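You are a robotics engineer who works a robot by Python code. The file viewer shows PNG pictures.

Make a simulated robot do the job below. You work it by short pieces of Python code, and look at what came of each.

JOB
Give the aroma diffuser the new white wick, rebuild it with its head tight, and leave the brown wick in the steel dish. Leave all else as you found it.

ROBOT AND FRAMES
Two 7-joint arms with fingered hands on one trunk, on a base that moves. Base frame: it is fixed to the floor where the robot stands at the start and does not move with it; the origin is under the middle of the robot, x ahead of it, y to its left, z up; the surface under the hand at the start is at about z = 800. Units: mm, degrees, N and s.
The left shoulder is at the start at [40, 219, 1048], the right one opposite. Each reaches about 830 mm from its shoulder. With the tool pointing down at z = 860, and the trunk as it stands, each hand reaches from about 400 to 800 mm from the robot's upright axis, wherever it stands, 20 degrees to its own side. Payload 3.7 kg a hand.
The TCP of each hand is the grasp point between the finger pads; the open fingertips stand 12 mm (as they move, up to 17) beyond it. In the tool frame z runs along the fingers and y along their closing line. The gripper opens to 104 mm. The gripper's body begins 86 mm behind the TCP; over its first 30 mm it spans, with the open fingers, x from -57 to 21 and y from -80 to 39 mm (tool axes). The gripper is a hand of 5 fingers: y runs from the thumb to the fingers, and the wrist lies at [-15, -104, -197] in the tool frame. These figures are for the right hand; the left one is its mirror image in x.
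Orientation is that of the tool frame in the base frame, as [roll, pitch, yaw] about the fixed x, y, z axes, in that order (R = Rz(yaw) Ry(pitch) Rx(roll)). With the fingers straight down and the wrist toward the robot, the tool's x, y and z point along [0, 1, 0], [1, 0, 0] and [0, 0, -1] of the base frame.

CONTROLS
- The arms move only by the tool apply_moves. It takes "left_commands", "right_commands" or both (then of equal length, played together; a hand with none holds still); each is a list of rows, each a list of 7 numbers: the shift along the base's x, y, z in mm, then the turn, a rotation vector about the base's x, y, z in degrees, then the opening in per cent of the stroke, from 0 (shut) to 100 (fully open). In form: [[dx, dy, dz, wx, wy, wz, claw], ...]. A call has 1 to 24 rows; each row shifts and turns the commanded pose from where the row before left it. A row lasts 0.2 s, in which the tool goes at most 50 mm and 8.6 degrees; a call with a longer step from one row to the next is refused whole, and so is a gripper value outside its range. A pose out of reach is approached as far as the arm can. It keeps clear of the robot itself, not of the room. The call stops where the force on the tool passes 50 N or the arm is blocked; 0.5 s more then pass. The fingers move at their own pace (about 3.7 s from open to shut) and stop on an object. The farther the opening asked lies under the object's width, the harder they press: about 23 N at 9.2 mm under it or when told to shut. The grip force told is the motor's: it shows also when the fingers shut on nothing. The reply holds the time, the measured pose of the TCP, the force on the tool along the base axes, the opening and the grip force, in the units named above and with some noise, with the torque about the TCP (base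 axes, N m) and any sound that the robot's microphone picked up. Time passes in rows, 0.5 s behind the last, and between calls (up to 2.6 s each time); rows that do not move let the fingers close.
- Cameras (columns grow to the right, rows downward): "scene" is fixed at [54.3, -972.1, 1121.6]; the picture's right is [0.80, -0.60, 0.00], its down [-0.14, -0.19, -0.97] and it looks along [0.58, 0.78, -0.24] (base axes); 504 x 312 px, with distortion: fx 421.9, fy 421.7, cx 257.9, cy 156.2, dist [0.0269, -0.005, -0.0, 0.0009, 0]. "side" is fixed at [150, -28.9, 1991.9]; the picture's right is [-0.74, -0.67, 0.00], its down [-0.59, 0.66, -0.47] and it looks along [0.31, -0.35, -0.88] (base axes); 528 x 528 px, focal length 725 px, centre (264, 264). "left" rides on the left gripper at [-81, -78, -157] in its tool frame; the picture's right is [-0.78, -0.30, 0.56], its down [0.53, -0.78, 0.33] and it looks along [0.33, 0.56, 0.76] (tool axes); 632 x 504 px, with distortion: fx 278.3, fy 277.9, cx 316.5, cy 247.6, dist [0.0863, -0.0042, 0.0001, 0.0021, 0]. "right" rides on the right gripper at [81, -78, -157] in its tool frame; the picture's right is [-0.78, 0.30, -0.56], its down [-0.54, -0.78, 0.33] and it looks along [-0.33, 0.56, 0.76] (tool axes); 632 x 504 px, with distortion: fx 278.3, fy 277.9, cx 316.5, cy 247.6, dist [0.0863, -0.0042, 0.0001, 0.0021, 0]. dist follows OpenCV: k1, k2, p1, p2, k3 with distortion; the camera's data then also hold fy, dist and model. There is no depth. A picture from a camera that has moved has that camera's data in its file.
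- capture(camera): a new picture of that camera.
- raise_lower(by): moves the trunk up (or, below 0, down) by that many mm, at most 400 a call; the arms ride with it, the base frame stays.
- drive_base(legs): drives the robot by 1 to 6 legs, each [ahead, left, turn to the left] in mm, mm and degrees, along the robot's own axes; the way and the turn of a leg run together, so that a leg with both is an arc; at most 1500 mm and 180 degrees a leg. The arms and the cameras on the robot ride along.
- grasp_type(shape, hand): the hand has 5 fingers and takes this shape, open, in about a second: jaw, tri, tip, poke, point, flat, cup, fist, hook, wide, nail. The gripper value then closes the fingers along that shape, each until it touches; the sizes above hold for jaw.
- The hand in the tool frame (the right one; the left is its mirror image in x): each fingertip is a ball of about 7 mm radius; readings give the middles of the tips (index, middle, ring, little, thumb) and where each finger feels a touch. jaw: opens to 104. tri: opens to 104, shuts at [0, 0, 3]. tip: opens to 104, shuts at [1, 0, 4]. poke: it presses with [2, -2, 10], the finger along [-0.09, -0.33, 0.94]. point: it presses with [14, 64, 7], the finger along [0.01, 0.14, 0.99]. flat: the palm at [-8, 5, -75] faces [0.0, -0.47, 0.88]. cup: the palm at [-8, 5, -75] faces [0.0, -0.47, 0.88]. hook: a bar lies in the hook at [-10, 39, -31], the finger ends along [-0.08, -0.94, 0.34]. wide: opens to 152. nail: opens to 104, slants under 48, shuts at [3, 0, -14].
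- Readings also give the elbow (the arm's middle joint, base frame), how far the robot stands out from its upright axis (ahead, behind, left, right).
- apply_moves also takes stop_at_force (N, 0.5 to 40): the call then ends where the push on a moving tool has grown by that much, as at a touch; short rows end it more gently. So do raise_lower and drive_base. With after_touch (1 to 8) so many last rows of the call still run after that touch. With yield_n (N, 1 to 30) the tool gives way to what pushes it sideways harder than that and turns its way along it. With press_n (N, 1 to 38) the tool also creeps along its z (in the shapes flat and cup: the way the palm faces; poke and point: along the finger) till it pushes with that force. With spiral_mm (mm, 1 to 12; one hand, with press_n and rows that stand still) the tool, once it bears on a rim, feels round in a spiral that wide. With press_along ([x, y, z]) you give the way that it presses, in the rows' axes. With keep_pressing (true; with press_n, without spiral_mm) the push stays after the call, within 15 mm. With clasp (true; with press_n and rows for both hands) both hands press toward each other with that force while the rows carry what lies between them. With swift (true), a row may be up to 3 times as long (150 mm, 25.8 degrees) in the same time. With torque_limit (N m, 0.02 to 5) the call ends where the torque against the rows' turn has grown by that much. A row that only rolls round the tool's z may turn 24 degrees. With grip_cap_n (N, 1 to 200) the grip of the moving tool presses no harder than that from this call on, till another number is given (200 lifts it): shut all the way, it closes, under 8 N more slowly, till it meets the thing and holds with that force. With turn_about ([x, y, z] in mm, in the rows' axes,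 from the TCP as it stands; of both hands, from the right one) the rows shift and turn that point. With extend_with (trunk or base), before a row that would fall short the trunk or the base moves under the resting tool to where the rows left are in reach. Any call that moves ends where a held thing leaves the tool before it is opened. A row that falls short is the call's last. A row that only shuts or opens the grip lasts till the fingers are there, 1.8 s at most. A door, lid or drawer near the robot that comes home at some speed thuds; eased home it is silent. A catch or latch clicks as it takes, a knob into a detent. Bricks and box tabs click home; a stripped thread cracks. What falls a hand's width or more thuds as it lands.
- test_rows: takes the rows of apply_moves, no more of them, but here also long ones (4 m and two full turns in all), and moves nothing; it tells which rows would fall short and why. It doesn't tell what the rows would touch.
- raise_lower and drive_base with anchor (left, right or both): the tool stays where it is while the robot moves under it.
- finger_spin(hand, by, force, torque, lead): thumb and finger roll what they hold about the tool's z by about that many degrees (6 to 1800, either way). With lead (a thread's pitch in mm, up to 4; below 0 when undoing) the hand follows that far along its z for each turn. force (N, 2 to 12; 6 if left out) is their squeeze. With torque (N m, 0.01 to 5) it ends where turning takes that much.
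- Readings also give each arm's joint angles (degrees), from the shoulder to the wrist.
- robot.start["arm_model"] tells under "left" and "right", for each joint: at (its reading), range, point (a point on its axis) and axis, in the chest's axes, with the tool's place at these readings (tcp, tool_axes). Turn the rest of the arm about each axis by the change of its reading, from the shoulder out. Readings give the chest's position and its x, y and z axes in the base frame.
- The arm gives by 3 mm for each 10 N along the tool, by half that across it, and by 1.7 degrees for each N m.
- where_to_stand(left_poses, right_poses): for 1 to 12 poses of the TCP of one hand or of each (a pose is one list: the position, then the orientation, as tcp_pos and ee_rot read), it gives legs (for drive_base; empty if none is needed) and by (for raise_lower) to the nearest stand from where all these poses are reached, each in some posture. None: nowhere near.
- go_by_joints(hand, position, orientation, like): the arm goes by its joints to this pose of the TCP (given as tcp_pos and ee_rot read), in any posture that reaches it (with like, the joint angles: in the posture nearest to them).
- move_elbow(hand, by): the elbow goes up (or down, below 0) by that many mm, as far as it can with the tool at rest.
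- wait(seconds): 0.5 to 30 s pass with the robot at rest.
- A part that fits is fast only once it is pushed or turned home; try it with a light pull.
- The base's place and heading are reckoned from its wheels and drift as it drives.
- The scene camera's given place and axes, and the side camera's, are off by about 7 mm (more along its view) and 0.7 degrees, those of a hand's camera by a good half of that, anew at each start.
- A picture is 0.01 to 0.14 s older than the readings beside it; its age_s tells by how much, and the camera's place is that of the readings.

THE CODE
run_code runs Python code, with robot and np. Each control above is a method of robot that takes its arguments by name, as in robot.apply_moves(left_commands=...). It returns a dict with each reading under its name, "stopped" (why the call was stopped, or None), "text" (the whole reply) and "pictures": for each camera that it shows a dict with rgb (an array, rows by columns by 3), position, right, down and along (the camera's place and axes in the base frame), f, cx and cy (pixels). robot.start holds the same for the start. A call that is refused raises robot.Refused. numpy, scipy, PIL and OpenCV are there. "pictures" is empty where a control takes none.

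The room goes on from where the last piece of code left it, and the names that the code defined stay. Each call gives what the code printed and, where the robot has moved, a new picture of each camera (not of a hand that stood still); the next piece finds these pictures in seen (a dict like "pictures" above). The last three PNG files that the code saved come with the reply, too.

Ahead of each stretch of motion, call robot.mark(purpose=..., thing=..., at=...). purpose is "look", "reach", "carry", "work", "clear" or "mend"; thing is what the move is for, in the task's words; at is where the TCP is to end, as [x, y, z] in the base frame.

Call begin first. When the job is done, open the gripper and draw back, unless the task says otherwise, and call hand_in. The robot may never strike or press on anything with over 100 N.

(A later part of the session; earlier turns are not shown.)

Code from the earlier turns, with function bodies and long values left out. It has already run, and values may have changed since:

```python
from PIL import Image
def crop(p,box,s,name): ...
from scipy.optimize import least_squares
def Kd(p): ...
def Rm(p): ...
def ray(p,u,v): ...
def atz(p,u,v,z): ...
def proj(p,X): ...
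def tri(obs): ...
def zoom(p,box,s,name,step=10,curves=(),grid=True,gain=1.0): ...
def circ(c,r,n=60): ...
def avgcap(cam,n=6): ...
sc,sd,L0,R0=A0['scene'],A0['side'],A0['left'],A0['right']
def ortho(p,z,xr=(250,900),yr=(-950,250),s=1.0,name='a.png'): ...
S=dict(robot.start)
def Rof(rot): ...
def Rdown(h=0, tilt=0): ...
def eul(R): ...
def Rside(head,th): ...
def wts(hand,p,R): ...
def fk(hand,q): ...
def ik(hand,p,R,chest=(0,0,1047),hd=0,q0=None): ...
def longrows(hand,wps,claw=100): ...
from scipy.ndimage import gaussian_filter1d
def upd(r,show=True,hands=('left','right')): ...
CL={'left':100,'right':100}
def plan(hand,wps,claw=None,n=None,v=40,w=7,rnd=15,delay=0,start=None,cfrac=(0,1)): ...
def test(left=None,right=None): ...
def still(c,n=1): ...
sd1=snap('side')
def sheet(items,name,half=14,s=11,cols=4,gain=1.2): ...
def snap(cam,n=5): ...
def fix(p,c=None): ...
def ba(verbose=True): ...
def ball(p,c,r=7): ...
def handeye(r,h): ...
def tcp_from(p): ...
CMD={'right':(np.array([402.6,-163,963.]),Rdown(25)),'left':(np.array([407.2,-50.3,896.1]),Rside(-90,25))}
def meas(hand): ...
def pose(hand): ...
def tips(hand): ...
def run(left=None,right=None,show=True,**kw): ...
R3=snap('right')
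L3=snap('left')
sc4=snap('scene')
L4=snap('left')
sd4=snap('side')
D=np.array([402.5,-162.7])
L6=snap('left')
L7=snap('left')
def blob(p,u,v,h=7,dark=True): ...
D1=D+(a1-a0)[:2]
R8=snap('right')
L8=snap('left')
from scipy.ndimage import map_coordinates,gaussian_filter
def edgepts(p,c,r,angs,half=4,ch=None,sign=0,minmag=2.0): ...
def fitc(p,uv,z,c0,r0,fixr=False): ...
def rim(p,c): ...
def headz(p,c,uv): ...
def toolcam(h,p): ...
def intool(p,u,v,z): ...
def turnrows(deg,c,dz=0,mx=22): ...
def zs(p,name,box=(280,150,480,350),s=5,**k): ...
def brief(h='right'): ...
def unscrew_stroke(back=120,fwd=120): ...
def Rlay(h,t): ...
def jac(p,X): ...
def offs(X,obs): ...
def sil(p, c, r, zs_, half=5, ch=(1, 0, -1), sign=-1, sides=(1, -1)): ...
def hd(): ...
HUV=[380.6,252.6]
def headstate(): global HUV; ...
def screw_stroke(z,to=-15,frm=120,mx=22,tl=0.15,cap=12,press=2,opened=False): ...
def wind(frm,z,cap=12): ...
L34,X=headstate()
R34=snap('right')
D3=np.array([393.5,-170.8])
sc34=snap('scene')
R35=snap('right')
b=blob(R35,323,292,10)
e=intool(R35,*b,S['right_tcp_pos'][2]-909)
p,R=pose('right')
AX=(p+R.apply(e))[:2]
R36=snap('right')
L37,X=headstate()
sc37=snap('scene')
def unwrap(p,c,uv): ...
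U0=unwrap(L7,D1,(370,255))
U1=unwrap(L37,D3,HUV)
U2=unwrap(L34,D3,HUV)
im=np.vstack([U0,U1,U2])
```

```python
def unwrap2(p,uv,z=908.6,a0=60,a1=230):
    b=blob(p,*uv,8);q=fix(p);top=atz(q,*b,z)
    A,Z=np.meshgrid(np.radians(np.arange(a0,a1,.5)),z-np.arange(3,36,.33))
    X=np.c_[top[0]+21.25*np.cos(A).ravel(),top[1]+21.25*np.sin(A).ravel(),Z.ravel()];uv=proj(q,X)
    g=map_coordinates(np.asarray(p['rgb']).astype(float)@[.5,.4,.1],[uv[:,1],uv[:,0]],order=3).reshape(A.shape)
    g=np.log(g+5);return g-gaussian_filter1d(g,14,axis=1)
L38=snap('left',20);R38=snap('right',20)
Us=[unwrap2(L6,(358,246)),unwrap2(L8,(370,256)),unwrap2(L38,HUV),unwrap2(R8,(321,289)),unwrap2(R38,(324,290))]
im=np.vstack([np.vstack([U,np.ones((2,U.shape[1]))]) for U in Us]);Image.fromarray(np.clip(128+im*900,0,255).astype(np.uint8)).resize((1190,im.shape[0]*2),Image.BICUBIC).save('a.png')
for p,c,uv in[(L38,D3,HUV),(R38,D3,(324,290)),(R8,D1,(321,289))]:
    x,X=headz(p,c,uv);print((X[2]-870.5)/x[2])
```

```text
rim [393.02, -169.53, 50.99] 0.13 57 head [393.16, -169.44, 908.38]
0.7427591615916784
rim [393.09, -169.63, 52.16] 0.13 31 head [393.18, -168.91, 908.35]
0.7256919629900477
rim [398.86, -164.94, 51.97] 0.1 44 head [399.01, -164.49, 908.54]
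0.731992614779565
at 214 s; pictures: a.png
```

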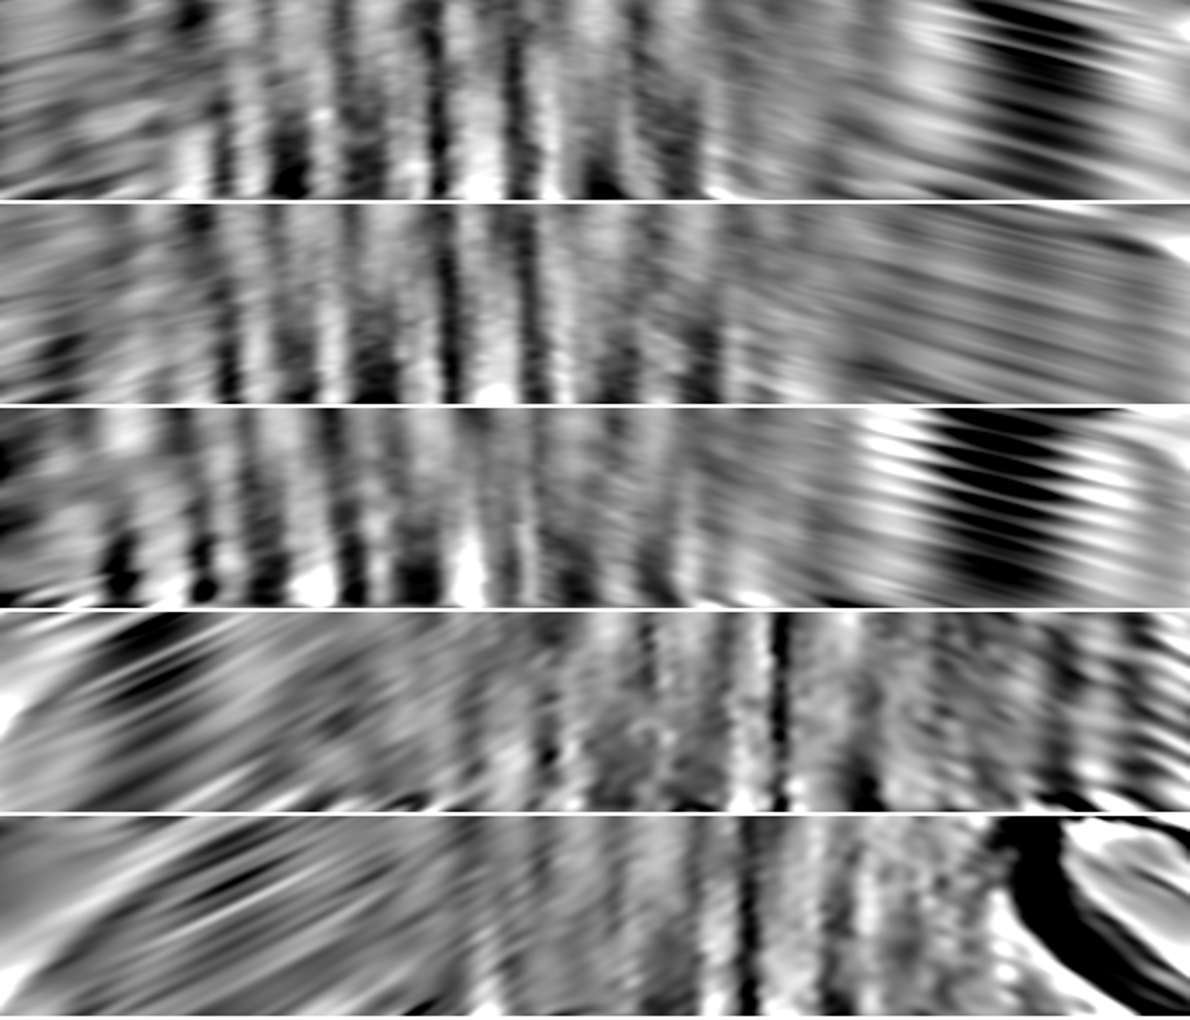

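```python
robot.mark(purpose='clear',thing='diffuser head and base',at=[393,-170,950])
run(right=still(56,1),show=False);brief()
CMD['right']=((np.array(S['right_tcp_pos'])+CMD['right'][0])/2,meas('right')[1])
run(left=still(100,1),show=False);brief();print(S['left_tcp_pos'],S['left_width'],S.get('left_touch'))
CMD['left']=meas('left')
robot.mark(purpose='reach',thing='diffuser cover (neck)',at=[530,-305,899])
p,R=pose('right');pl,Rl_=pose('left')
rr=plan('right',[([*p[:2],955],R),([530,-305,955],Rdown(25))],rnd=12,v=34,claw=85,cfrac=(.3,1))
lr=plan('left',[([405,-50,896],None)],n=len(rr))
if test(lr,rr):
    run(lr,rr)
    upd(robot.grasp_type(shape='tri',hand='right'),False);CL['right']=100;brief()
R39=snap('right');L39=snap('left');sc39=snap('scene');sd39=snap('side')
zoom(fix(R39),(230,240,360,370),7,'a.png',curves=[circ([530,-305,910.7],15.7),circ([530,-305,910.7],10.5)])
zoom(fix(L39),(300,160,520,420),4,'b.png',step=20,curves=[circ([530,-305,910.7],15.7),circ([*D3,870.5],56.5)])
```

```text
215.8 [ 392.9 -170.1  898.1] [180.    0.1 126.4] F [0.6, -0.1, 0.2] M [-0.01, -0.01, -0.01] w 59.0 | L [1.2, 1.0, 0.3] [-0.01, -0.02, -0.04] None []
217.3 [ 392.5 -167.7  898.1] [180.    0.1 126.4] F [0.0, 1.0, -0.4] M [0.01, 0.02, -0.01] w 59.0 | L [-1.7, 2.3, -0.1] [-0.07, -0.09, -0.08] None []
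[404.2, -157.4, 852.8] 151.3 [None, None, None, None, [-0.9, -55.4, -27.6]]
10 every row is in reach
left fingertips at the last pose, as now bent (base frame): [[489.0, -38.0, 909.0], [489.0, -32.0, 893.0], [490.0, -22.0, 880.0], [483.0, 5.0, 872.0], [322.0, -36.0, 902.0]]
right fingertips at the last pose, as now bent (base frame): [[563.0, -288.0, 952.0], [531.0, -314.0, 1003.0], [535.0, -329.0, 1010.0], [539.0, -340.0, 1017.0], [497.0, -319.0, 953.0]]
clock: 219.7
left_tcp_pos: [406.2, -48.9, 896.5]
left_ee_rot: [178.4, 65.1, 89.3]
left_force: [0.6, 0.8, -0.3]
left_moment: [0.0, -0.01, -0.01]
left_width: 151.3
left_finger_force: 0.0
left_shape: wide
left_fingertips: [[-5.3, 82.9, -13.8], [11.3, 83.2, -13.2], [26.4, 83.9, -16.7], [46.2, 78.6, -38.1], [0.6, -84.7, -14.6]]
left_joint angles: [45.1, 39.2, -61.1, 132.3, 23.2, -48.6, 112.9]
left_elbow: [228.4, 407.5, 875.2]
right_tcp_pos: [531.1, -304.5, 954.6]
right_ee_rot: [-180.0, -0.4, 115.0]
right_force: [-0.3, -0.1, -0.3]
right_moment: [-0.01, 0.01, 0.01]
right_width: 88.7
right_finger_force: 0.0
right_shape: tip
right_fingertips: [[0.1, 51.1, 3.9], [-8.7, -3.5, -47.1], [-24.7, -7.3, -55.1], [-35.7, -7.6, -62.2], [0.3, -51.9, 2.8]]
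right_joint angles: [-36.9, 126.6, 33.9, 95.8, 118.5, -42.2, -0.4]
right_elbow: [171.8, -467.4, 1201.6]
left joints allow a turn about the tool's z of: [360.0, -100.0]
right joints allow a turn about the tool's z of: [120.0, -90.0]
--
220.6 [ 531.1 -304.2  954.4] [-180.    -0.2  115. ] F [1.0, -0.2, -0.6] M [0.01, 0.04, 0.01] w 98.1 | L [-0.9, -0.7, 0.3] [-0.04, -0.01, -0.02] None []
at 224 s; pictures: scene, right, left, side, a.png, b.png
```

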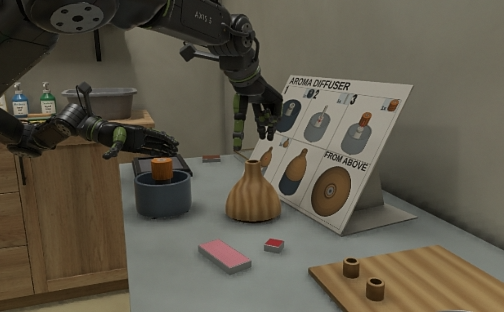

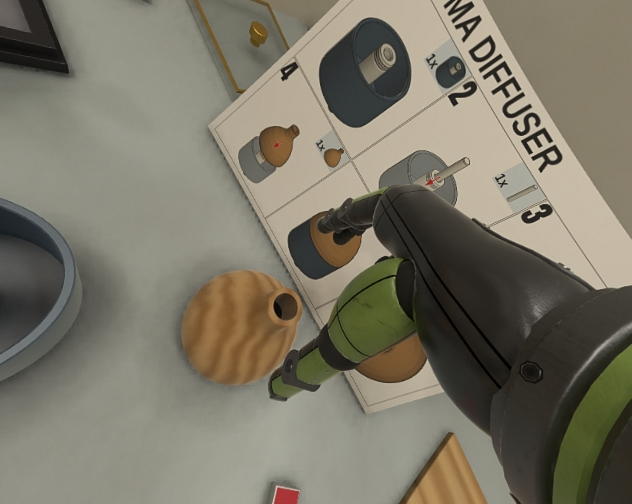

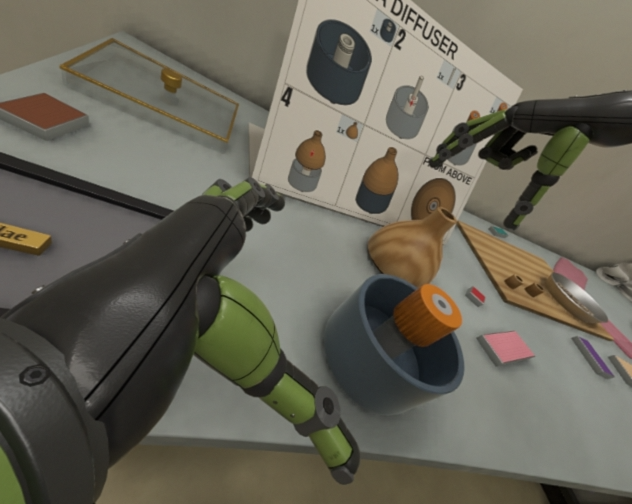

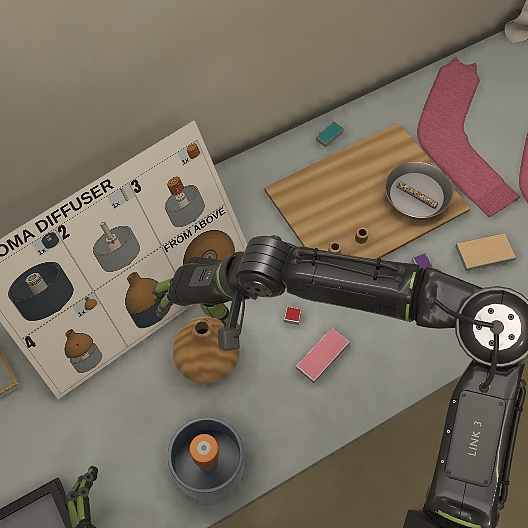

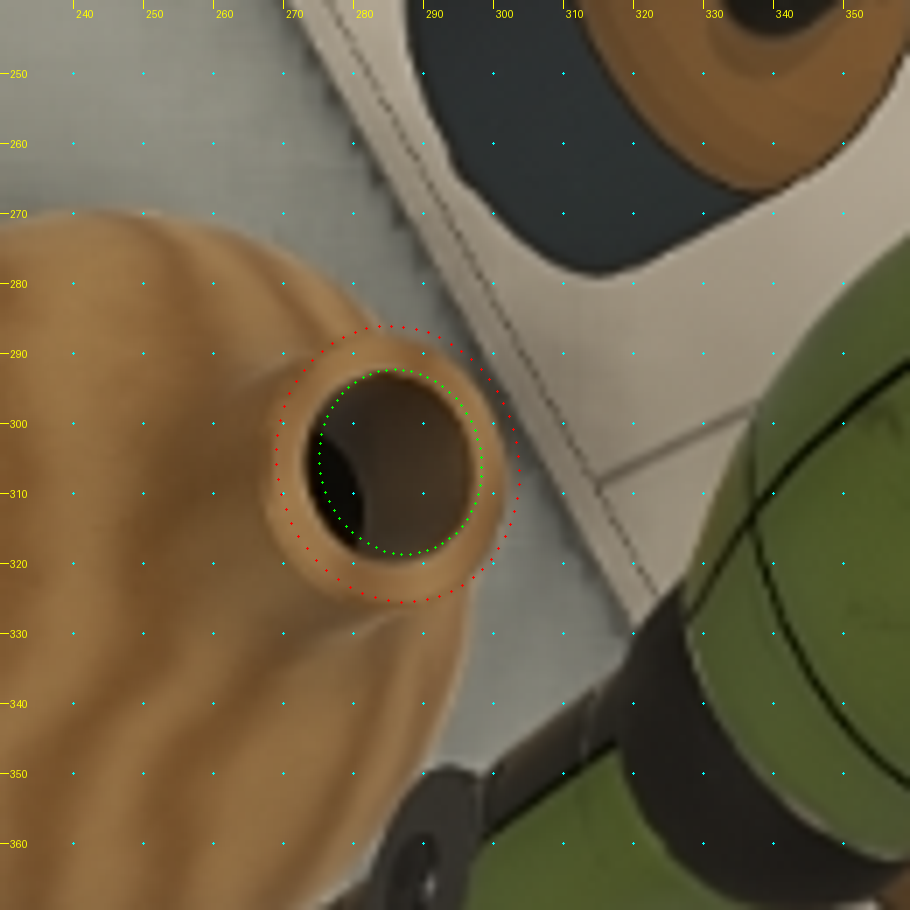

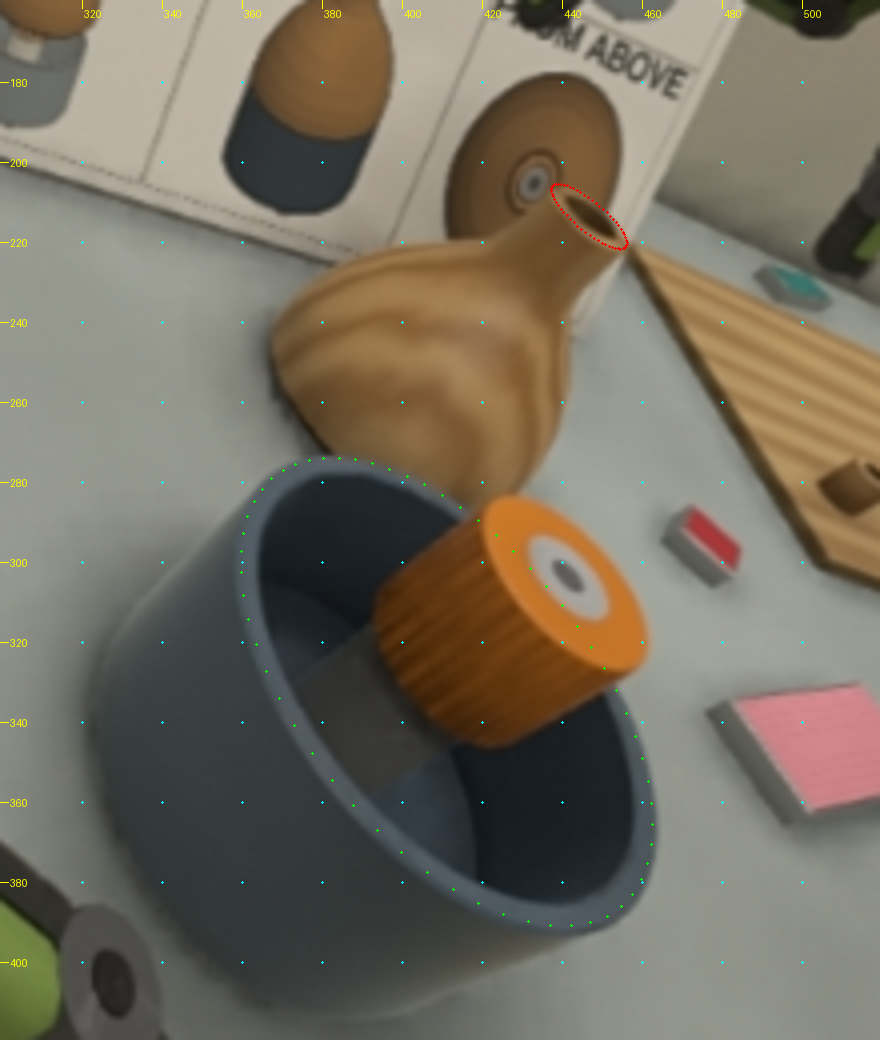

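```python
e=intool(R39,285,306.3,43.8);print(e)
b0=blob(sd4,195,447,4);b1=blob(sd39,204,448,4);dd=(atz(fix(sd),*b1,908.5)-atz(fix(sd),*b0,908.5))[:2];print(b0,b1,dd,D+dd)
x,X=headz(L39,D3,(441,303));print((X[2]-870.5)/x[2]);x,X=headz(L4,D,(428,294));print((X[2]-870.5)/x[2])
CMD['right']=(np.array([531.1,-304.3,954.5]),Rdown(25))
p,R=pose('right');t=p+R.apply([e[0],e[1],0])
run(right=plan('right',[([*t[:2],930],None),([*t[:2],898.7],None)],n=8,claw=46,cfrac=(0,.85))+still(0,3),grip_cap_n=16)
R40=snap('right')
zoom(fix(R40),(180,230,380,400),5,'a.png');zoom(fix(R3),(180,230,380,400),5,'b.png')
```

```text
[-1.5 -1.7 43.8]
(np.float64(195.08695652173913), np.float64(447.2173913043478)) (np.float64(203.23809523809524), np.float64(447.3809523809524)) [-9.1 -7.9] [ 393.4 -170.6]
rim [393.09, -170.27, 51.74] 0.09 84 head [393.14, -170.25, 908.55]
0.7354041974887378
rim [402.77, -163.55, 51.76] 0.11 84 head [402.6, -163.6, 908.46]
0.7333922761673216
clock: 229.8
right_tcp_pos: [528.9, -306.8, 898.6]
right_ee_rot: [179.9, -0.2, 115.0]
right_force: [1.2, 0.0, 0.3]
right_mean force: [-0.01, -0.23, 0.18]
right_moment: [0.02, -0.05, -0.02]
right_width: 24.9
right_finger_force: 15.9
right_shape: tri
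right_fingertips: [[8.8, 19.2, 4.0], [-8.9, 19.1, 4.6], [-25.2, -6.9, -63.2], [-35.9, -6.9, -67.6], [0.2, -20.2, 2.4]]
right_touch: [[6.7, 15.8, 4.5], [-7.4, 15.3, 3.3], -, -, [0.1, -15.2, 2.6]]
right_joint angles: [-41.6, 125.6, 30.8, 98.7, 113.6, -34.3, 1.8]
right_elbow: [182.1, -470.9, 1183.4]
right joints allow a turn about the tool's z of: [120.0, -80.0]
--
at 230 s; pictures: scene, right, side, a.png, b.png
```

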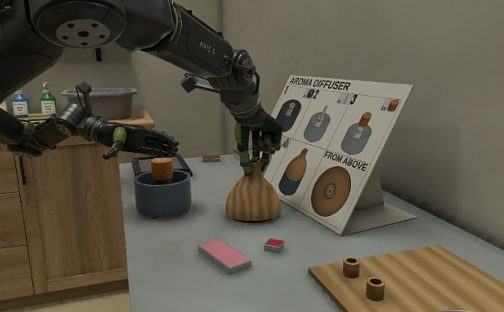

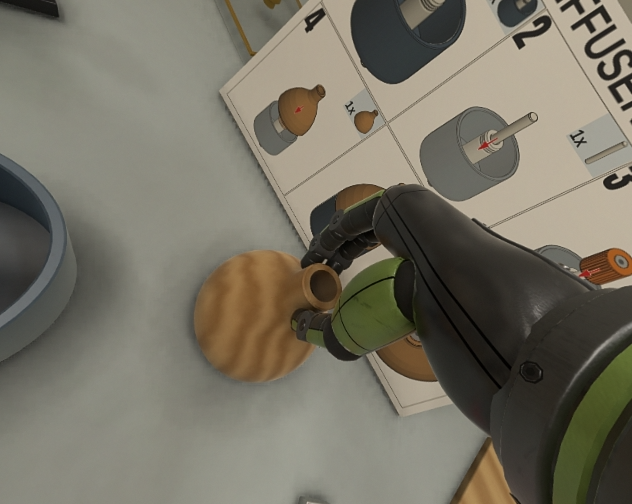

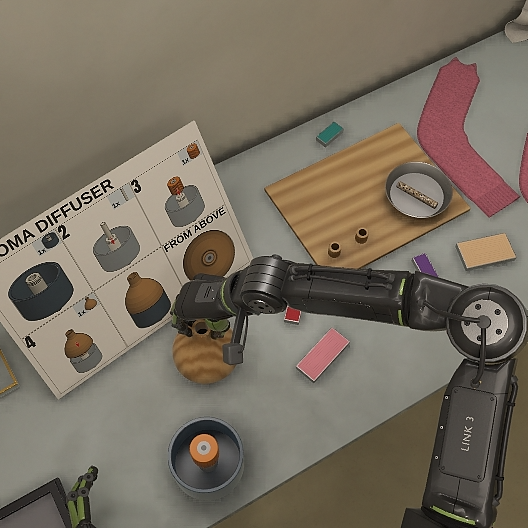

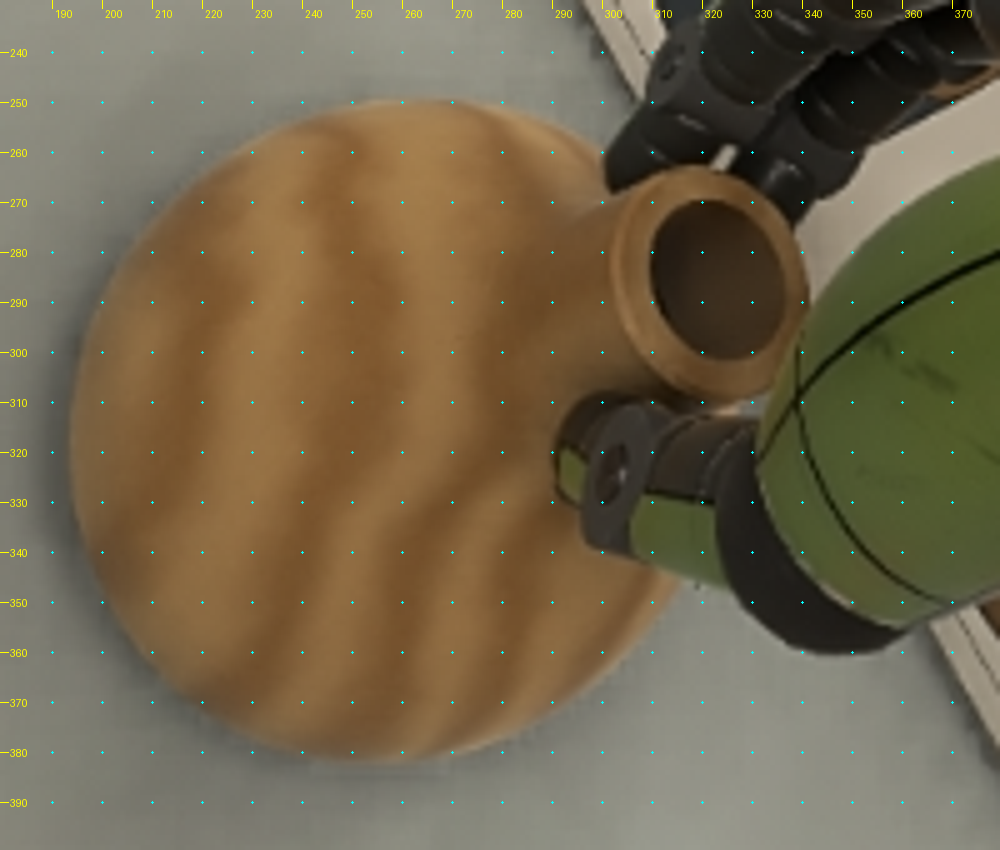

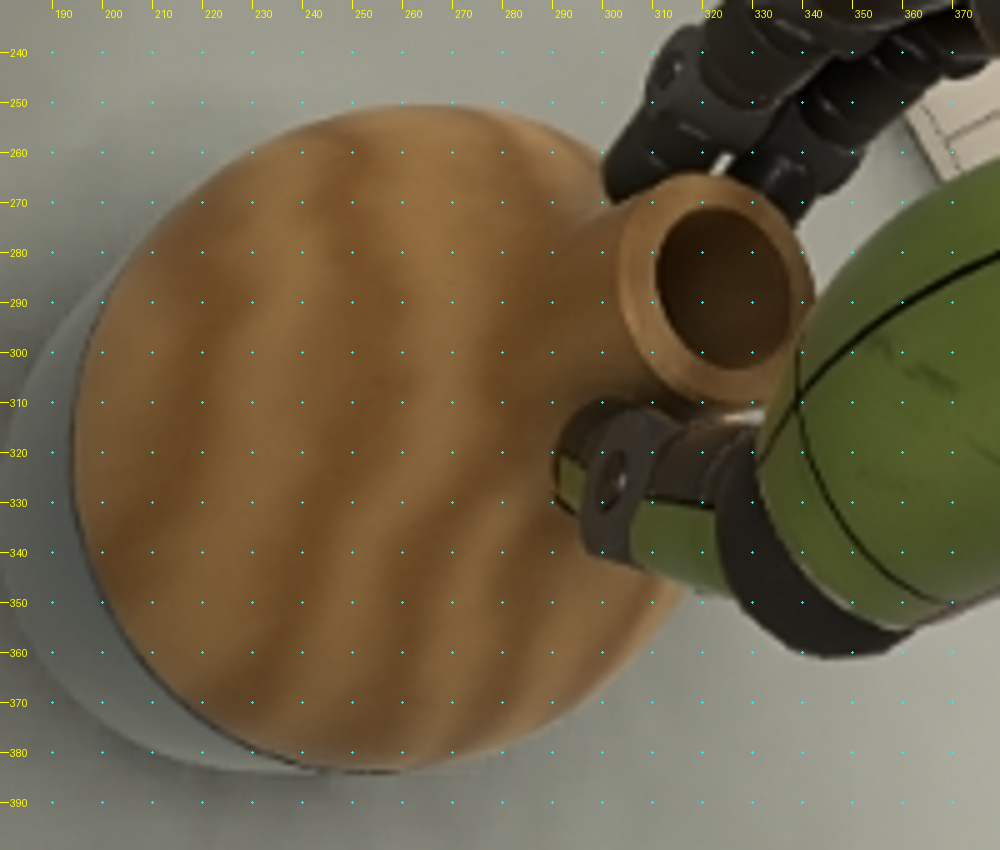

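```python
def fine(p,c,uv,angs=np.arange(0,360,2)):
    q=fix(p);x,e,n=rim(p,c);c=x[:2]
    for i in range(2):
        E=edgepts(q,[*c,870.5],x[2],angs,1.5,sign=1,minmag=4);x,e,n=fitc(q,E,870.5,c,51.7);c=x[:2]
    # free the rim's height with its radius fixed
    def fr(v): return np.linalg.norm(np.array([atz(q,a,b,v[2]) for a,b in E])[:,:2]-v[:2],axis=1)-51.75
    v=least_squares(fr,[*c,870.5],loss='cauchy',f_scale=.15).x
    t=atz(q,*blob(p,*uv,7),v[2]+38)
    E2=edgepts(q,t,10,np.arange(0,360,5),2,ch=(.3,.59,.11),sign=0,minmag=.5);a=fitc(q,E2,t[2],t[:2],10)[0]
    E3=edgepts(q,t,4,np.arange(0,360,10),1.5,ch=(.3,.59,.11),sign=1,minmag=.5);b=fitc(q,E3,t[2],t[:2],4)[0]
    out=[]
    for k in(a,b):
        o=q['position'];d=np.r_[k[:2],t[2]]-o;s=(v[:2]-o[:2])@d[:2]/(d[:2]@d[:2]);out.append(round(float((o+s*d)[2]-v[2]),3))
    return np.round(v,2).tolist(),out
L40=snap('left',12)
for nm,p,c,uv in[('orig far',L4,D,(428,294)),('now far',L39,D3,(441,303)),('now far2',L40,D3,(441,303)),('orig6',L6,D,(358,246)),('orig7',L7,D1,(370,255)),('orig8',L8,D1,(370,256)),('L34',L34,D3,HUV),('now38',L38,D3,HUV)]: print(nm,fine(p,c,uv))
Us=[unwrap2(L4,(428,294)),unwrap2(L40,(441,303))]
im=np.vstack([np.vstack([U,np.ones((2,U.shape[1]))]) for U in Us]);Image.fromarray(np.clip(128+im*1100,0,255).astype(np.uint8)).resize((1190,im.shape[0]*2),Image.BICUBIC).save('a.png')
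```

```text
orig far ([402.66, -163.42, 870.59], [38.041, 38.049])
now far ([393.01, -170.19, 870.55], [38.046, 38.055])
now far2 ([393.03, -170.12, 870.64], [38.002, 38.051])
orig6 ([401.17, -162.09, 869.62], [38.42, 38.369])
orig7 ([401.13, -166.58, 870.82], [38.403, 38.356])
orig8 ([400.66, -165.73, 871.0], [38.454, 38.429])
L34 ([394.01, -171.46, 870.52], [38.781, 38.726])
now38 ([394.04, -171.21, 868.67], [38.416, 38.39])
at 230 s; pictures: a.png
```

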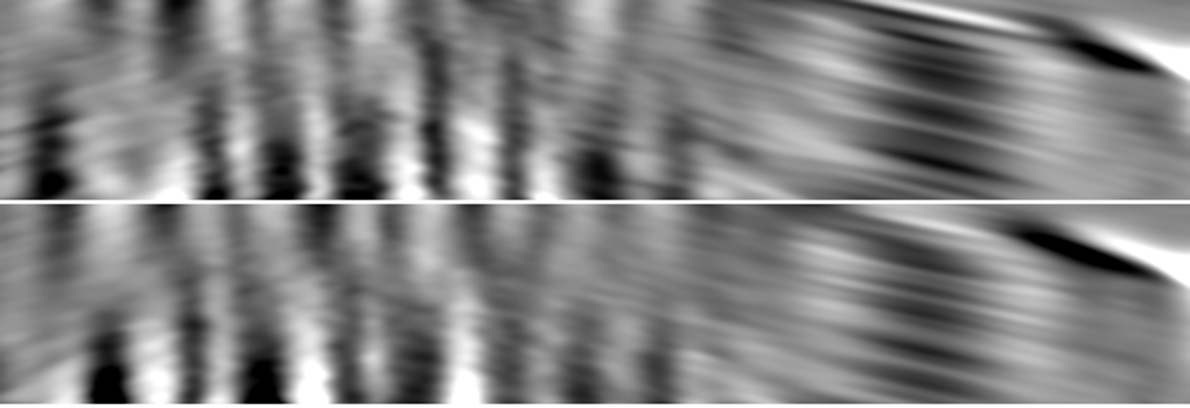

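```python
D4=np.array([393.3,-170.4]);T4=np.array([393.3,-171.2])
robot.mark(purpose='carry',thing='diffuser cover (back onto the base)',at=[393.3,-171.2,963])
p,R=pose('right')
rr=plan('right',[([*p[:2],1040],None),([*T4,1040],None),([*T4,976],None)],rnd=12,v=34)
if test(right=rr): run(right=rr)
R41=snap('right');L41=snap('left');sc41=snap('scene')
p,R=meas('right');zr=870.5+p[2]-962.8
cv=[circ([*D4,zr],56.7),circ([*D4,870.5],56.7),circ([*D4,zr+104.5],15.7)]
zoom(fix(L41),(310,220,540,420),5,'a.png',step=20,curves=cv,gain=1.3)
zoom(fix(R41),(165,230,365,400),5,'b.png',step=20,curves=cv,gain=1.1)
zoom(fix(sc41),(120,105,205,225),9,'c.png',curves=cv,gain=1.5)
```

```text
16 every row is in reach
right fingertips at the last pose, as now bent (base frame): [[407.0, -154.0, 973.0], [414.0, -171.0, 973.0], [397.0, -196.0, 1040.0], [402.0, -206.0, 1045.0], [374.0, -179.0, 974.0]]
clock: 233.5
right_tcp_pos: [392.4, -169.1, 977.0]
right_ee_rot: [-180.0, -0.2, 115.0]
right_force: [-0.1, 0.3, -1.5]
right_moment: [0.0, -0.01, -0.02]
right_width: 24.8
right_finger_force: 15.6
right_shape: tri
right_fingertips: [[8.8, 19.2, 4.0], [-8.9, 19.1, 4.6], [-24.5, -5.6, -64.6], [-37.2, -6.2, -70.5], [1.0, -19.9, 2.8]]
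right_touch: [[6.9, 16.0, 3.4], [-6.3, 14.8, 3.9], -, -, [1.2, -14.3, 3.1]]
right_joint angles: [-16.6, 134.3, 31.5, 130.6, 102.6, -38.7, 43.3]
right_elbow: [122.8, -438.4, 1266.6]
right joints allow a turn about the tool's z of: [80.0, -150.0]
--
at 233 s; pictures: scene, right, side, a.png, b.png, c.png
```

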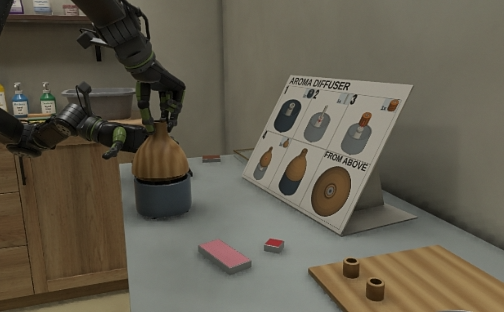

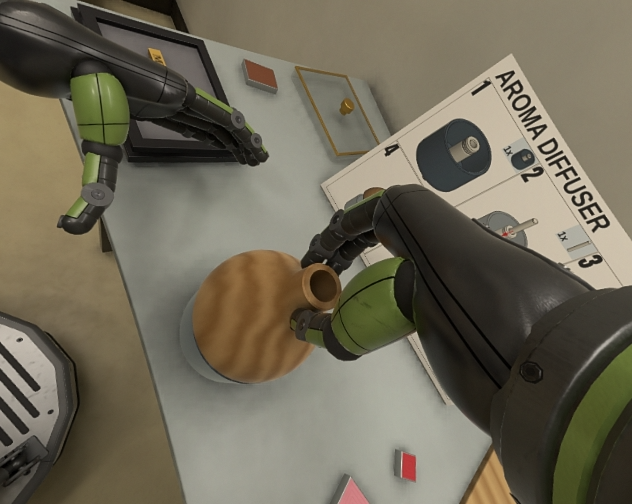

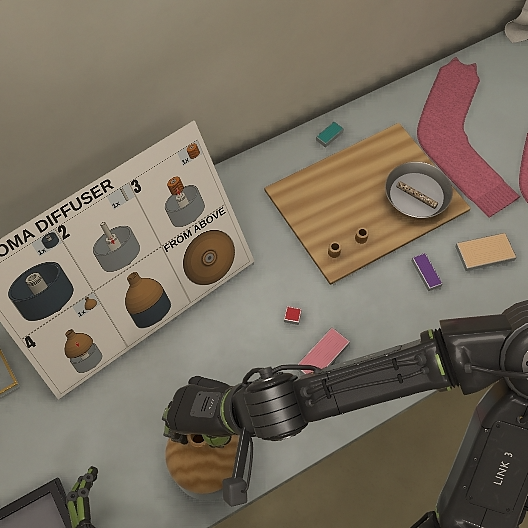

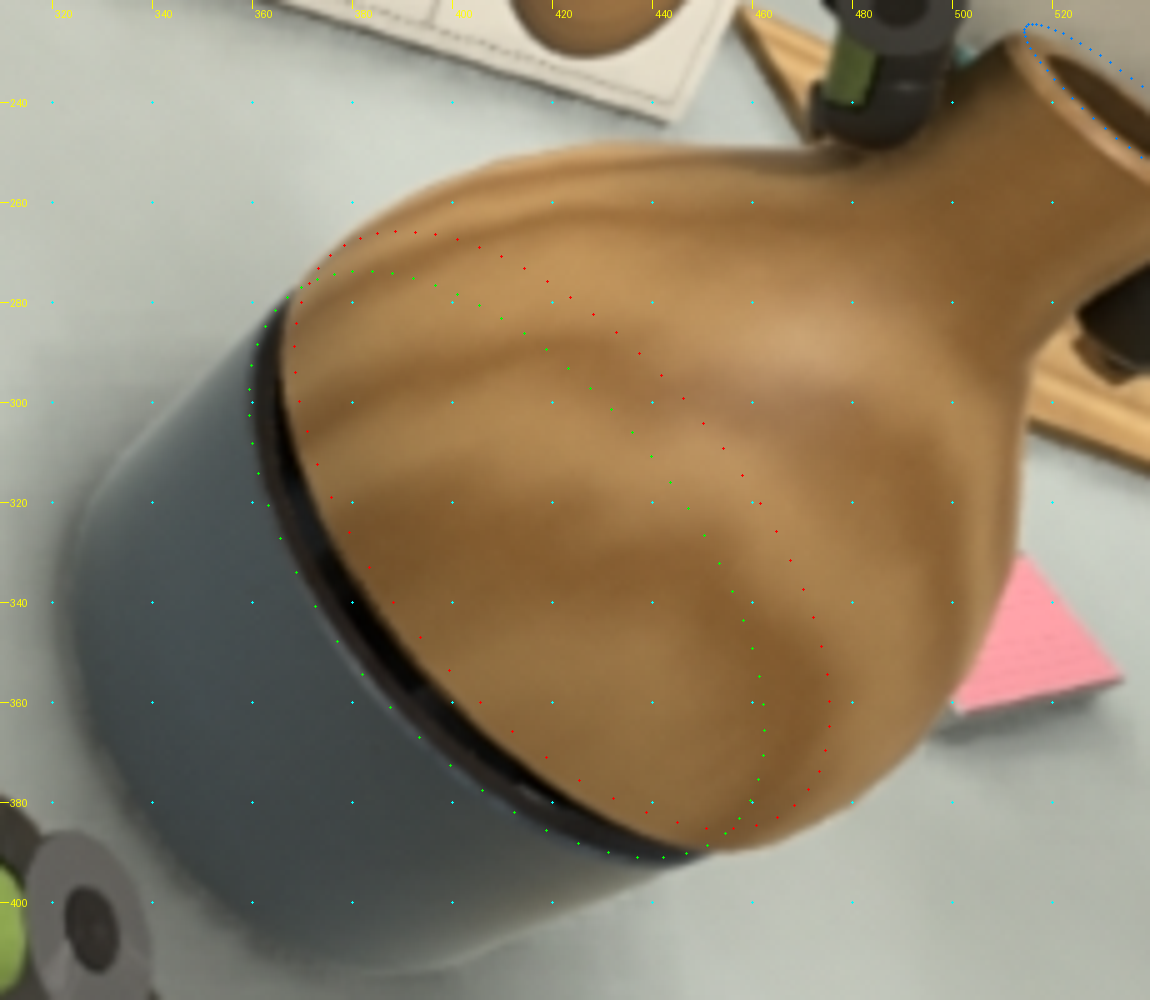

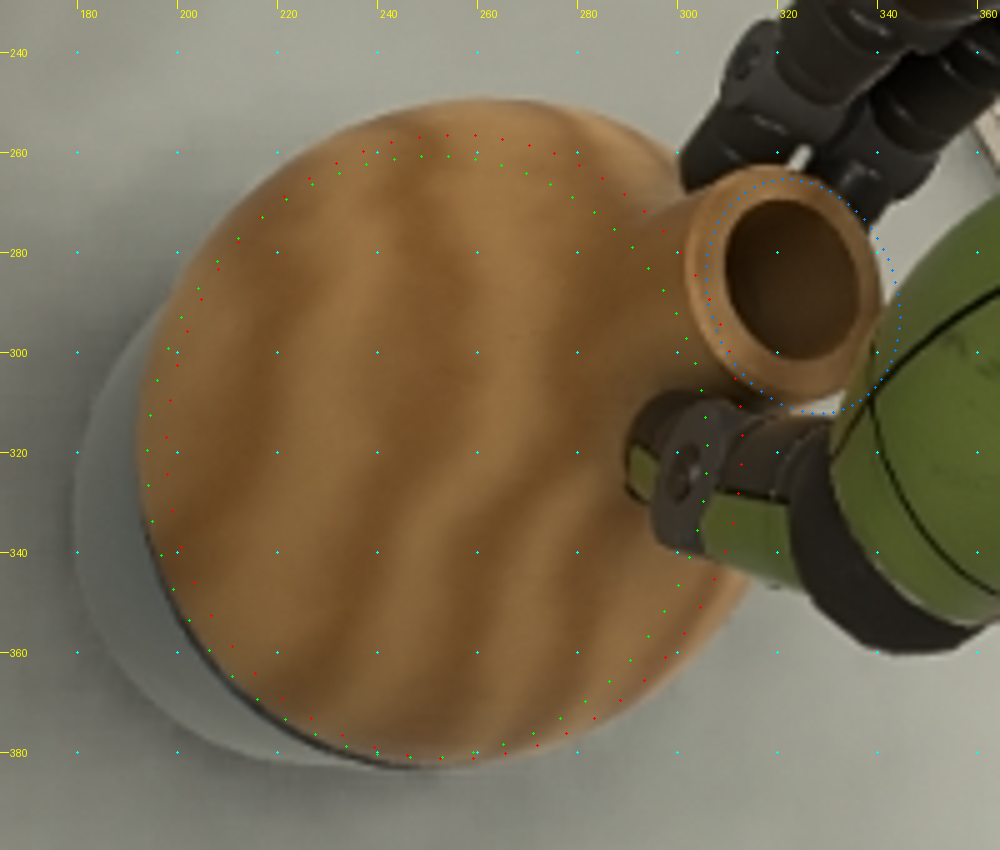

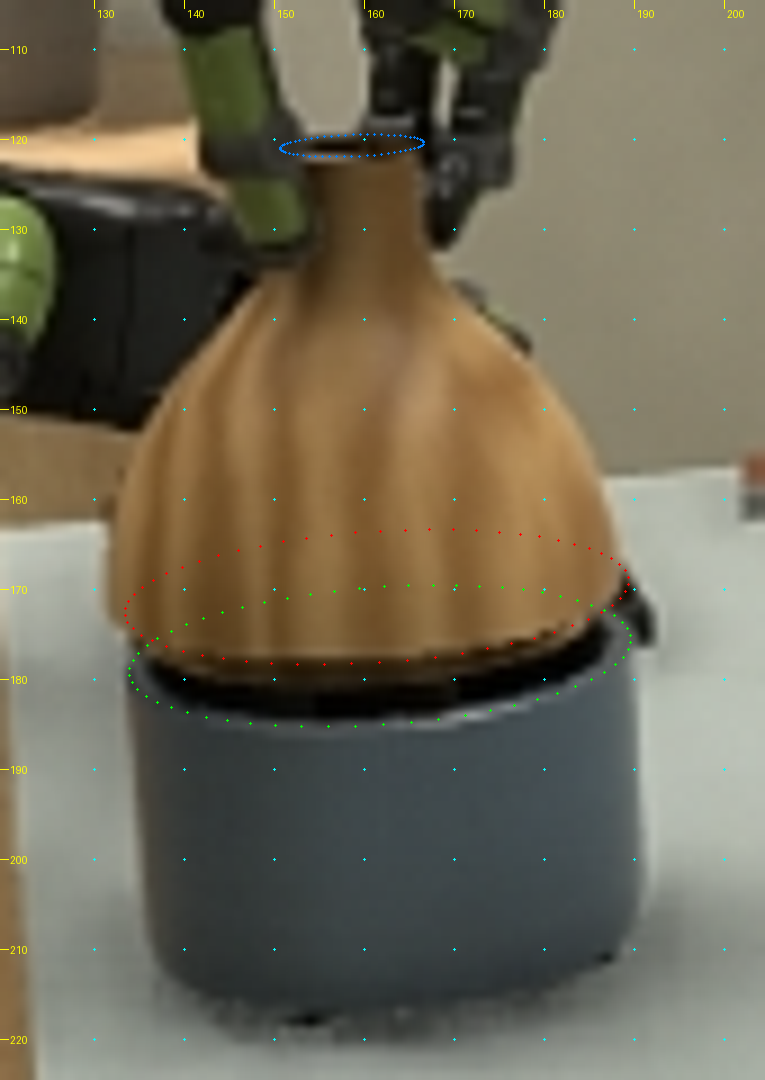

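```python
def cov_edge(p,c,z,r=57,half=5):
    q=fix(p);a0=np.degrees(np.arctan2(*(q['position'][:2]-c)[::-1]))
    return q,edgepts(q,[*c,z],r,a0+np.arange(-80,81,2),half,ch=(1,0,-1),sign=-1,minmag=2)
def base_lat(p,c):
    n,o=sil(p,c,56.7,np.arange(820,866,5),half=4,ch=(1,1,1),sign=0);return n,np.median(o[0]),np.median(o[1])
for nm,p,c,z in[('L seated',L3,D,870.5),('L now',L41,D4+[-2,3],883.7),('R seated',R3,D,870.5),('R now',R41,D4+[-2,3],883.7),('S seated',sc,D,870.5),('S now',sc41,D4+[-2,3],883.7)]:
    q,E=cov_edge(p,c,z,half=4 if nm[0]!='S' else 2);x=fitc(q,E,z,c,57,fixr=True);c0=D if 'seated' in nm else D4
    print(nm,np.round(x[0][:2]-c0,2).tolist(),round(x[1],2),x[2],base_lat(p,c0))
    if nm[0]!='S':
        a0=np.degrees(np.arctan2(*(q['position'][:2]-c)[::-1]));Eb=edgepts(q,[*c0,806],55.5,a0+np.arange(-70,71,2),3,sign=0,minmag=1);xb=fitc(q,Eb,806,c0,55.5,fixr=True);print('   base foot',np.round(xb[0][:2]-c0,2).tolist(),round(xb[1],2))
```

```text
L seated [0.98, -0.65] 0.15 81 (array([0.9, 0.3]), np.float64(0.1200000000000001), np.float64(-0.6399999999999997))
   base foot [0.46, 2.28] 0.53
L now [-1.53, 2.72] 0.13 81 (array([1. , 0.3]), np.float64(-0.28), np.float64(-1.12))
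   base foot [-0.56, 2.31] 0.26
R seated [-0.63, 0.29] 0.19 81 (array([0.3, 1. ]), np.float64(-1.0799999999999998), np.float64(1.9200000000000002))
   base foot [-2.19, 0.56] 0.26
R now [-2.65, 3.18] 0.26 81 (array([0.3, 0.9]), np.float64(3.12), np.float64(1.76))
   base foot [-2.16, 0.27] 0.3
S seated [0.39, 1.39] 0.7 81 (array([-0.9,  0.4]), np.float64(1.6000000000000005), np.float64(-0.4800000000000004))
S now [-0.69, 4.22] 1.39 81 (array([-0.9,  0.4]), np.float64(0.7999999999999998), np.float64(-0.3200000000000003))
at 233 s; pictures: none, as the robot has not moved
```

```python
r=run(right=[[1.2,-1.9,-1,0,0,0,0],[.8,-1.3,-2,0,0,0,0]]+[[0,0,-2.5,0,0,0,0]]*3+[[0,0,-1.5,0,0,0,0]]*6,stop_at_force=4,show=False);brief()
R42=snap('right');L42=snap('left');sc42=snap('scene')
cv=[circ([*D4,870.5],56.7),circ([*D4,975],15.7)]
zoom(fix(L42),(310,220,540,420),5,'a.png',step=20,curves=cv,gain=1.3)
zoom(fix(sc42),(120,105,205,225),9,'c.png',curves=cv,gain=1.5)
```

```text
sync right cmd [ 395.3 -174.4  956.5] meas [ 393.8 -172.7  963.9] stopped in row 11 (right hand): the force on the tool changed by as much as was asked; the commanded pose now lies on the row's line, as far along as the tool got
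236.1 [ 393.8 -172.7  963.9] [179.9  -0.2 115. ] F [-0.3, 0.0, 0.5] M [0.01, -0.07, -0.03] w 24.8 | L [-0.4, -0.2, -0.3] [0.01, -0.01, 0.0] stopped in row 11 (right hand): the force on the tool changed by as much as was asked; the commanded pose now lies on the row's line, as far along as the tool got []
at 236 s; pictures: scene, right, side, a.png, c.png
```

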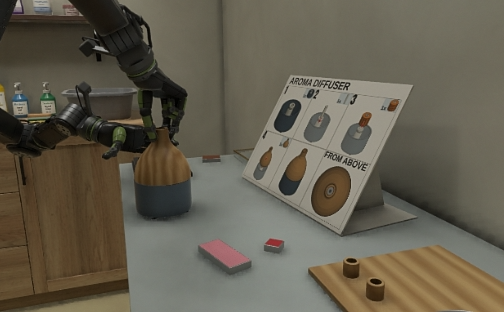

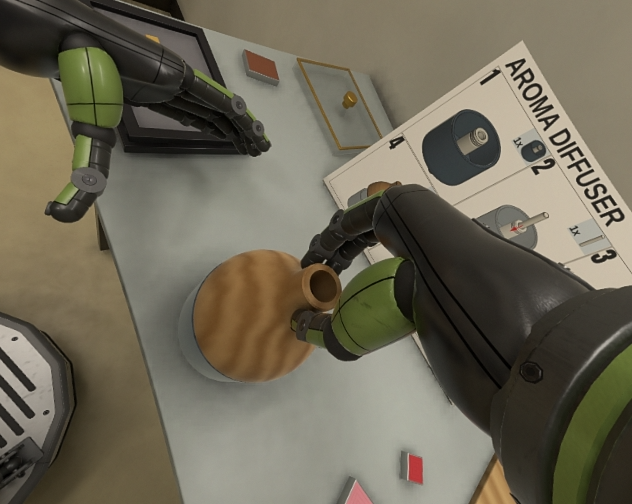

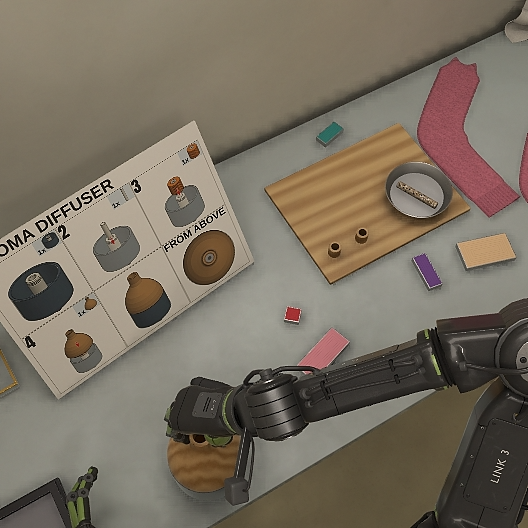

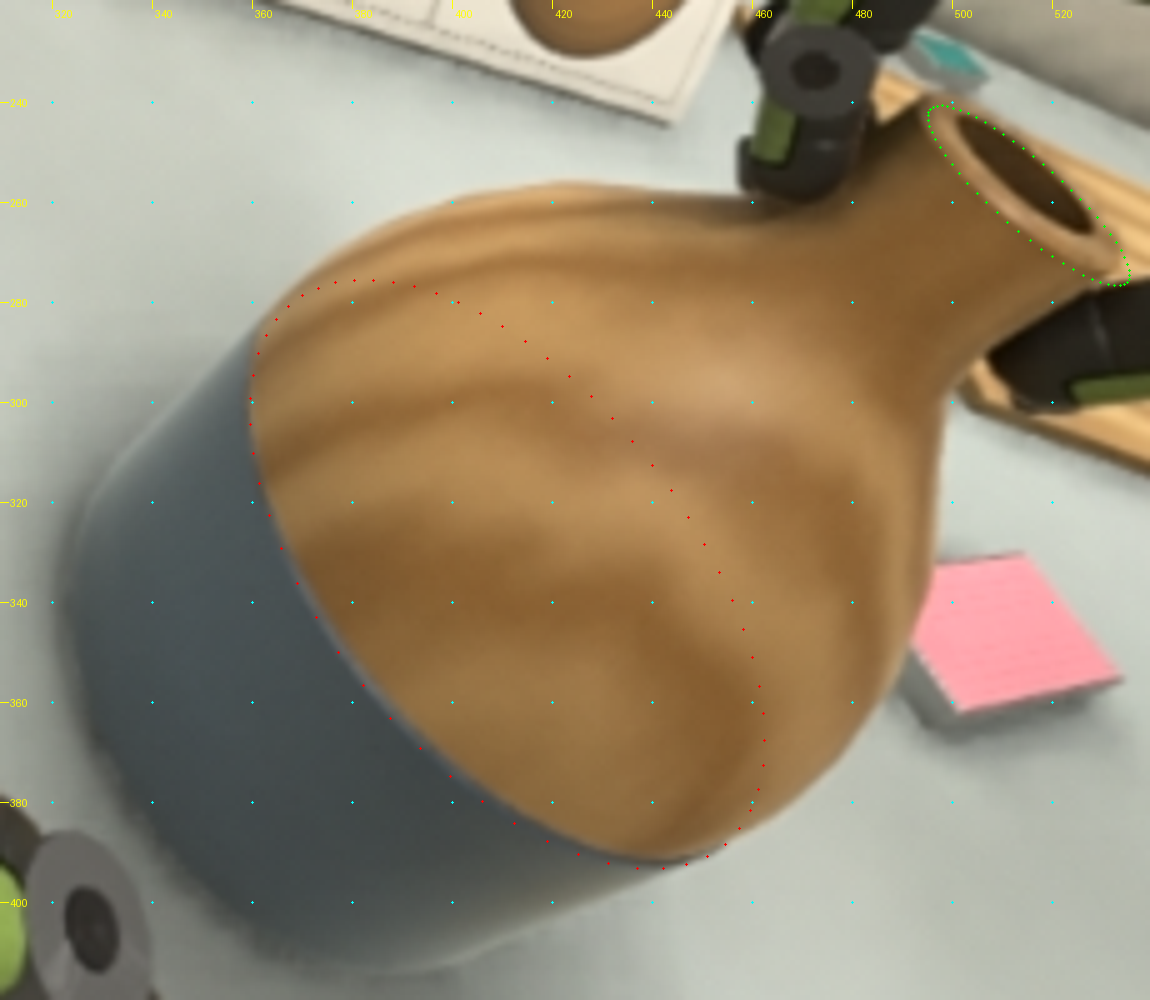

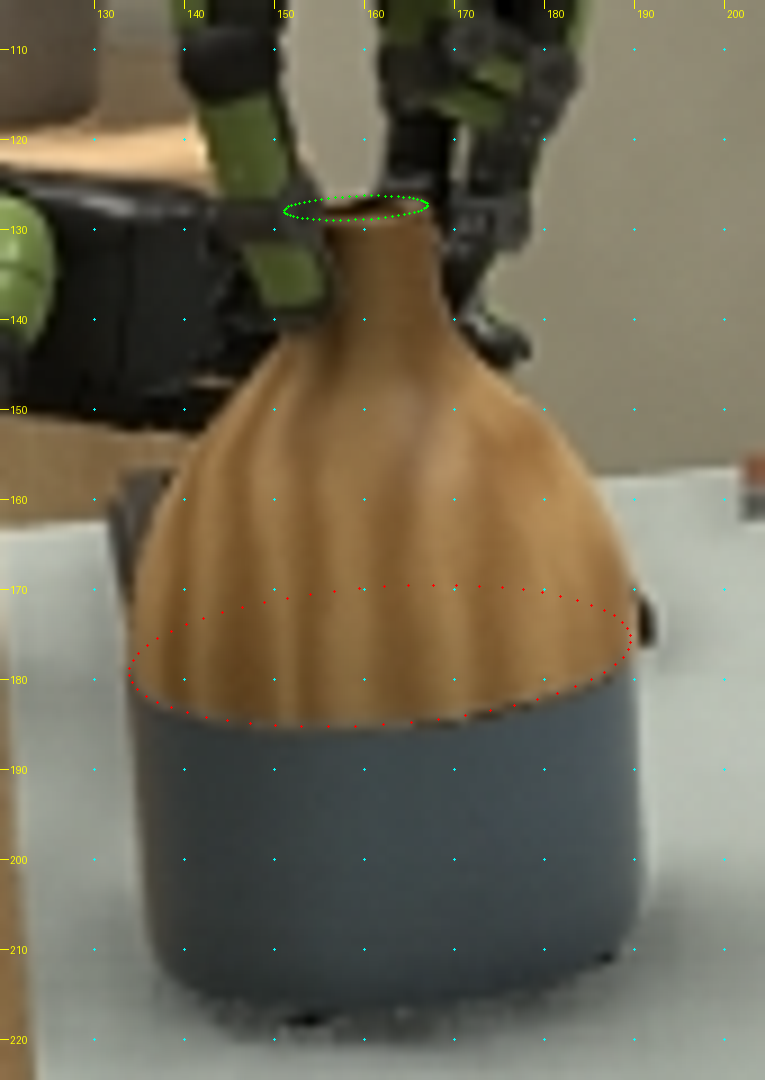

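```python
robot.mark(purpose='clear',thing='aroma diffuser',at=[340,-320,1070])
run(right=still(50,1),show=False)
p,R=pose('right')
rr=plan('right',[([*p[:2],1035],None),([340,-320,1070],Rdown(10))],rnd=14,v=34,claw=100)
lr=plan('left',[([385,20,950],None)],n=len(rr))
if test(lr,rr): run(lr,rr)
R43=snap('right');L43=snap('left');sc43=snap('scene');sd43=snap('side')
zoom(sc43,(115,110,215,230),9,'a.png')
a=np.asarray(sd1['rgb']);b=np.asarray(sd43['rgb'])
Image.fromarray(np.clip(np.hstack([b,np.abs(a*b.mean()/a.mean()-b)*4]),0,255).astype(np.uint8)).resize((1408,704),Image.BICUBIC).save('b.png')
zoom(sd43,(155,400,255,505),9,'c.png')
```

```text
9 every row is in reach
left fingertips at the last pose, as now bent (base frame): [[469.0, 32.0, 962.0], [469.0, 38.0, 947.0], [470.0, 49.0, 934.0], [464.0, 76.0, 925.0], [302.0, 33.0, 955.0]]
right fingertips at the last pose, as now bent (base frame): [[372.0, -306.0, 1065.0], [375.0, -323.0, 1065.0], [338.0, -347.0, 1125.0], [339.0, -359.0, 1131.0], [307.0, -327.0, 1066.0]]
clock: 240.5
left_tcp_pos: [386.9, 21.3, 950.1]
left_ee_rot: [178.4, 65.1, 89.3]
left_force: [-0.1, -0.9, 0.0]
left_moment: [-0.04, -0.03, 0.01]
left_width: 151.3
left_finger_force: 0.0
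left_shape: wide
left_fingertips: [[-5.3, 82.9, -13.8], [11.3, 83.2, -13.2], [26.4, 83.9, -16.7], [46.2, 78.6, -38.1], [0.6, -84.7, -14.6]]
left_joint angles: [49.7, 56.2, -53.7, 141.2, 40.0, -44.8, 111.7]
left_elbow: [193.7, 473.8, 938.8]
right_tcp_pos: [341.0, -321.8, 1069.0]
right_ee_rot: [180.0, -0.1, 100.1]
right_force: [-0.2, 0.0, -0.7]
right_moment: [-0.01, -0.03, -0.04]
right_width: 101.9
right_finger_force: 0.1
right_shape: tri
right_fingertips: [[9.6, 58.0, 2.6], [-8.4, 59.2, 4.1], [-25.6, -6.9, -55.1], [-35.7, -9.3, -62.1], [0.0, -58.2, 1.8]]
right_joint angles: [18.2, 107.7, 20.0, 123.6, 109.5, -77.7, 29.3]
right_elbow: [25.9, -521.9, 1154.6]
left joints allow a turn about the tool's z of: [360.0, -150.0]
right joints allow a turn about the tool's z of: [130.0, -160.0]
--
at 241 s; pictures: scene, right, left, side, a.png, b.png, c.png
```

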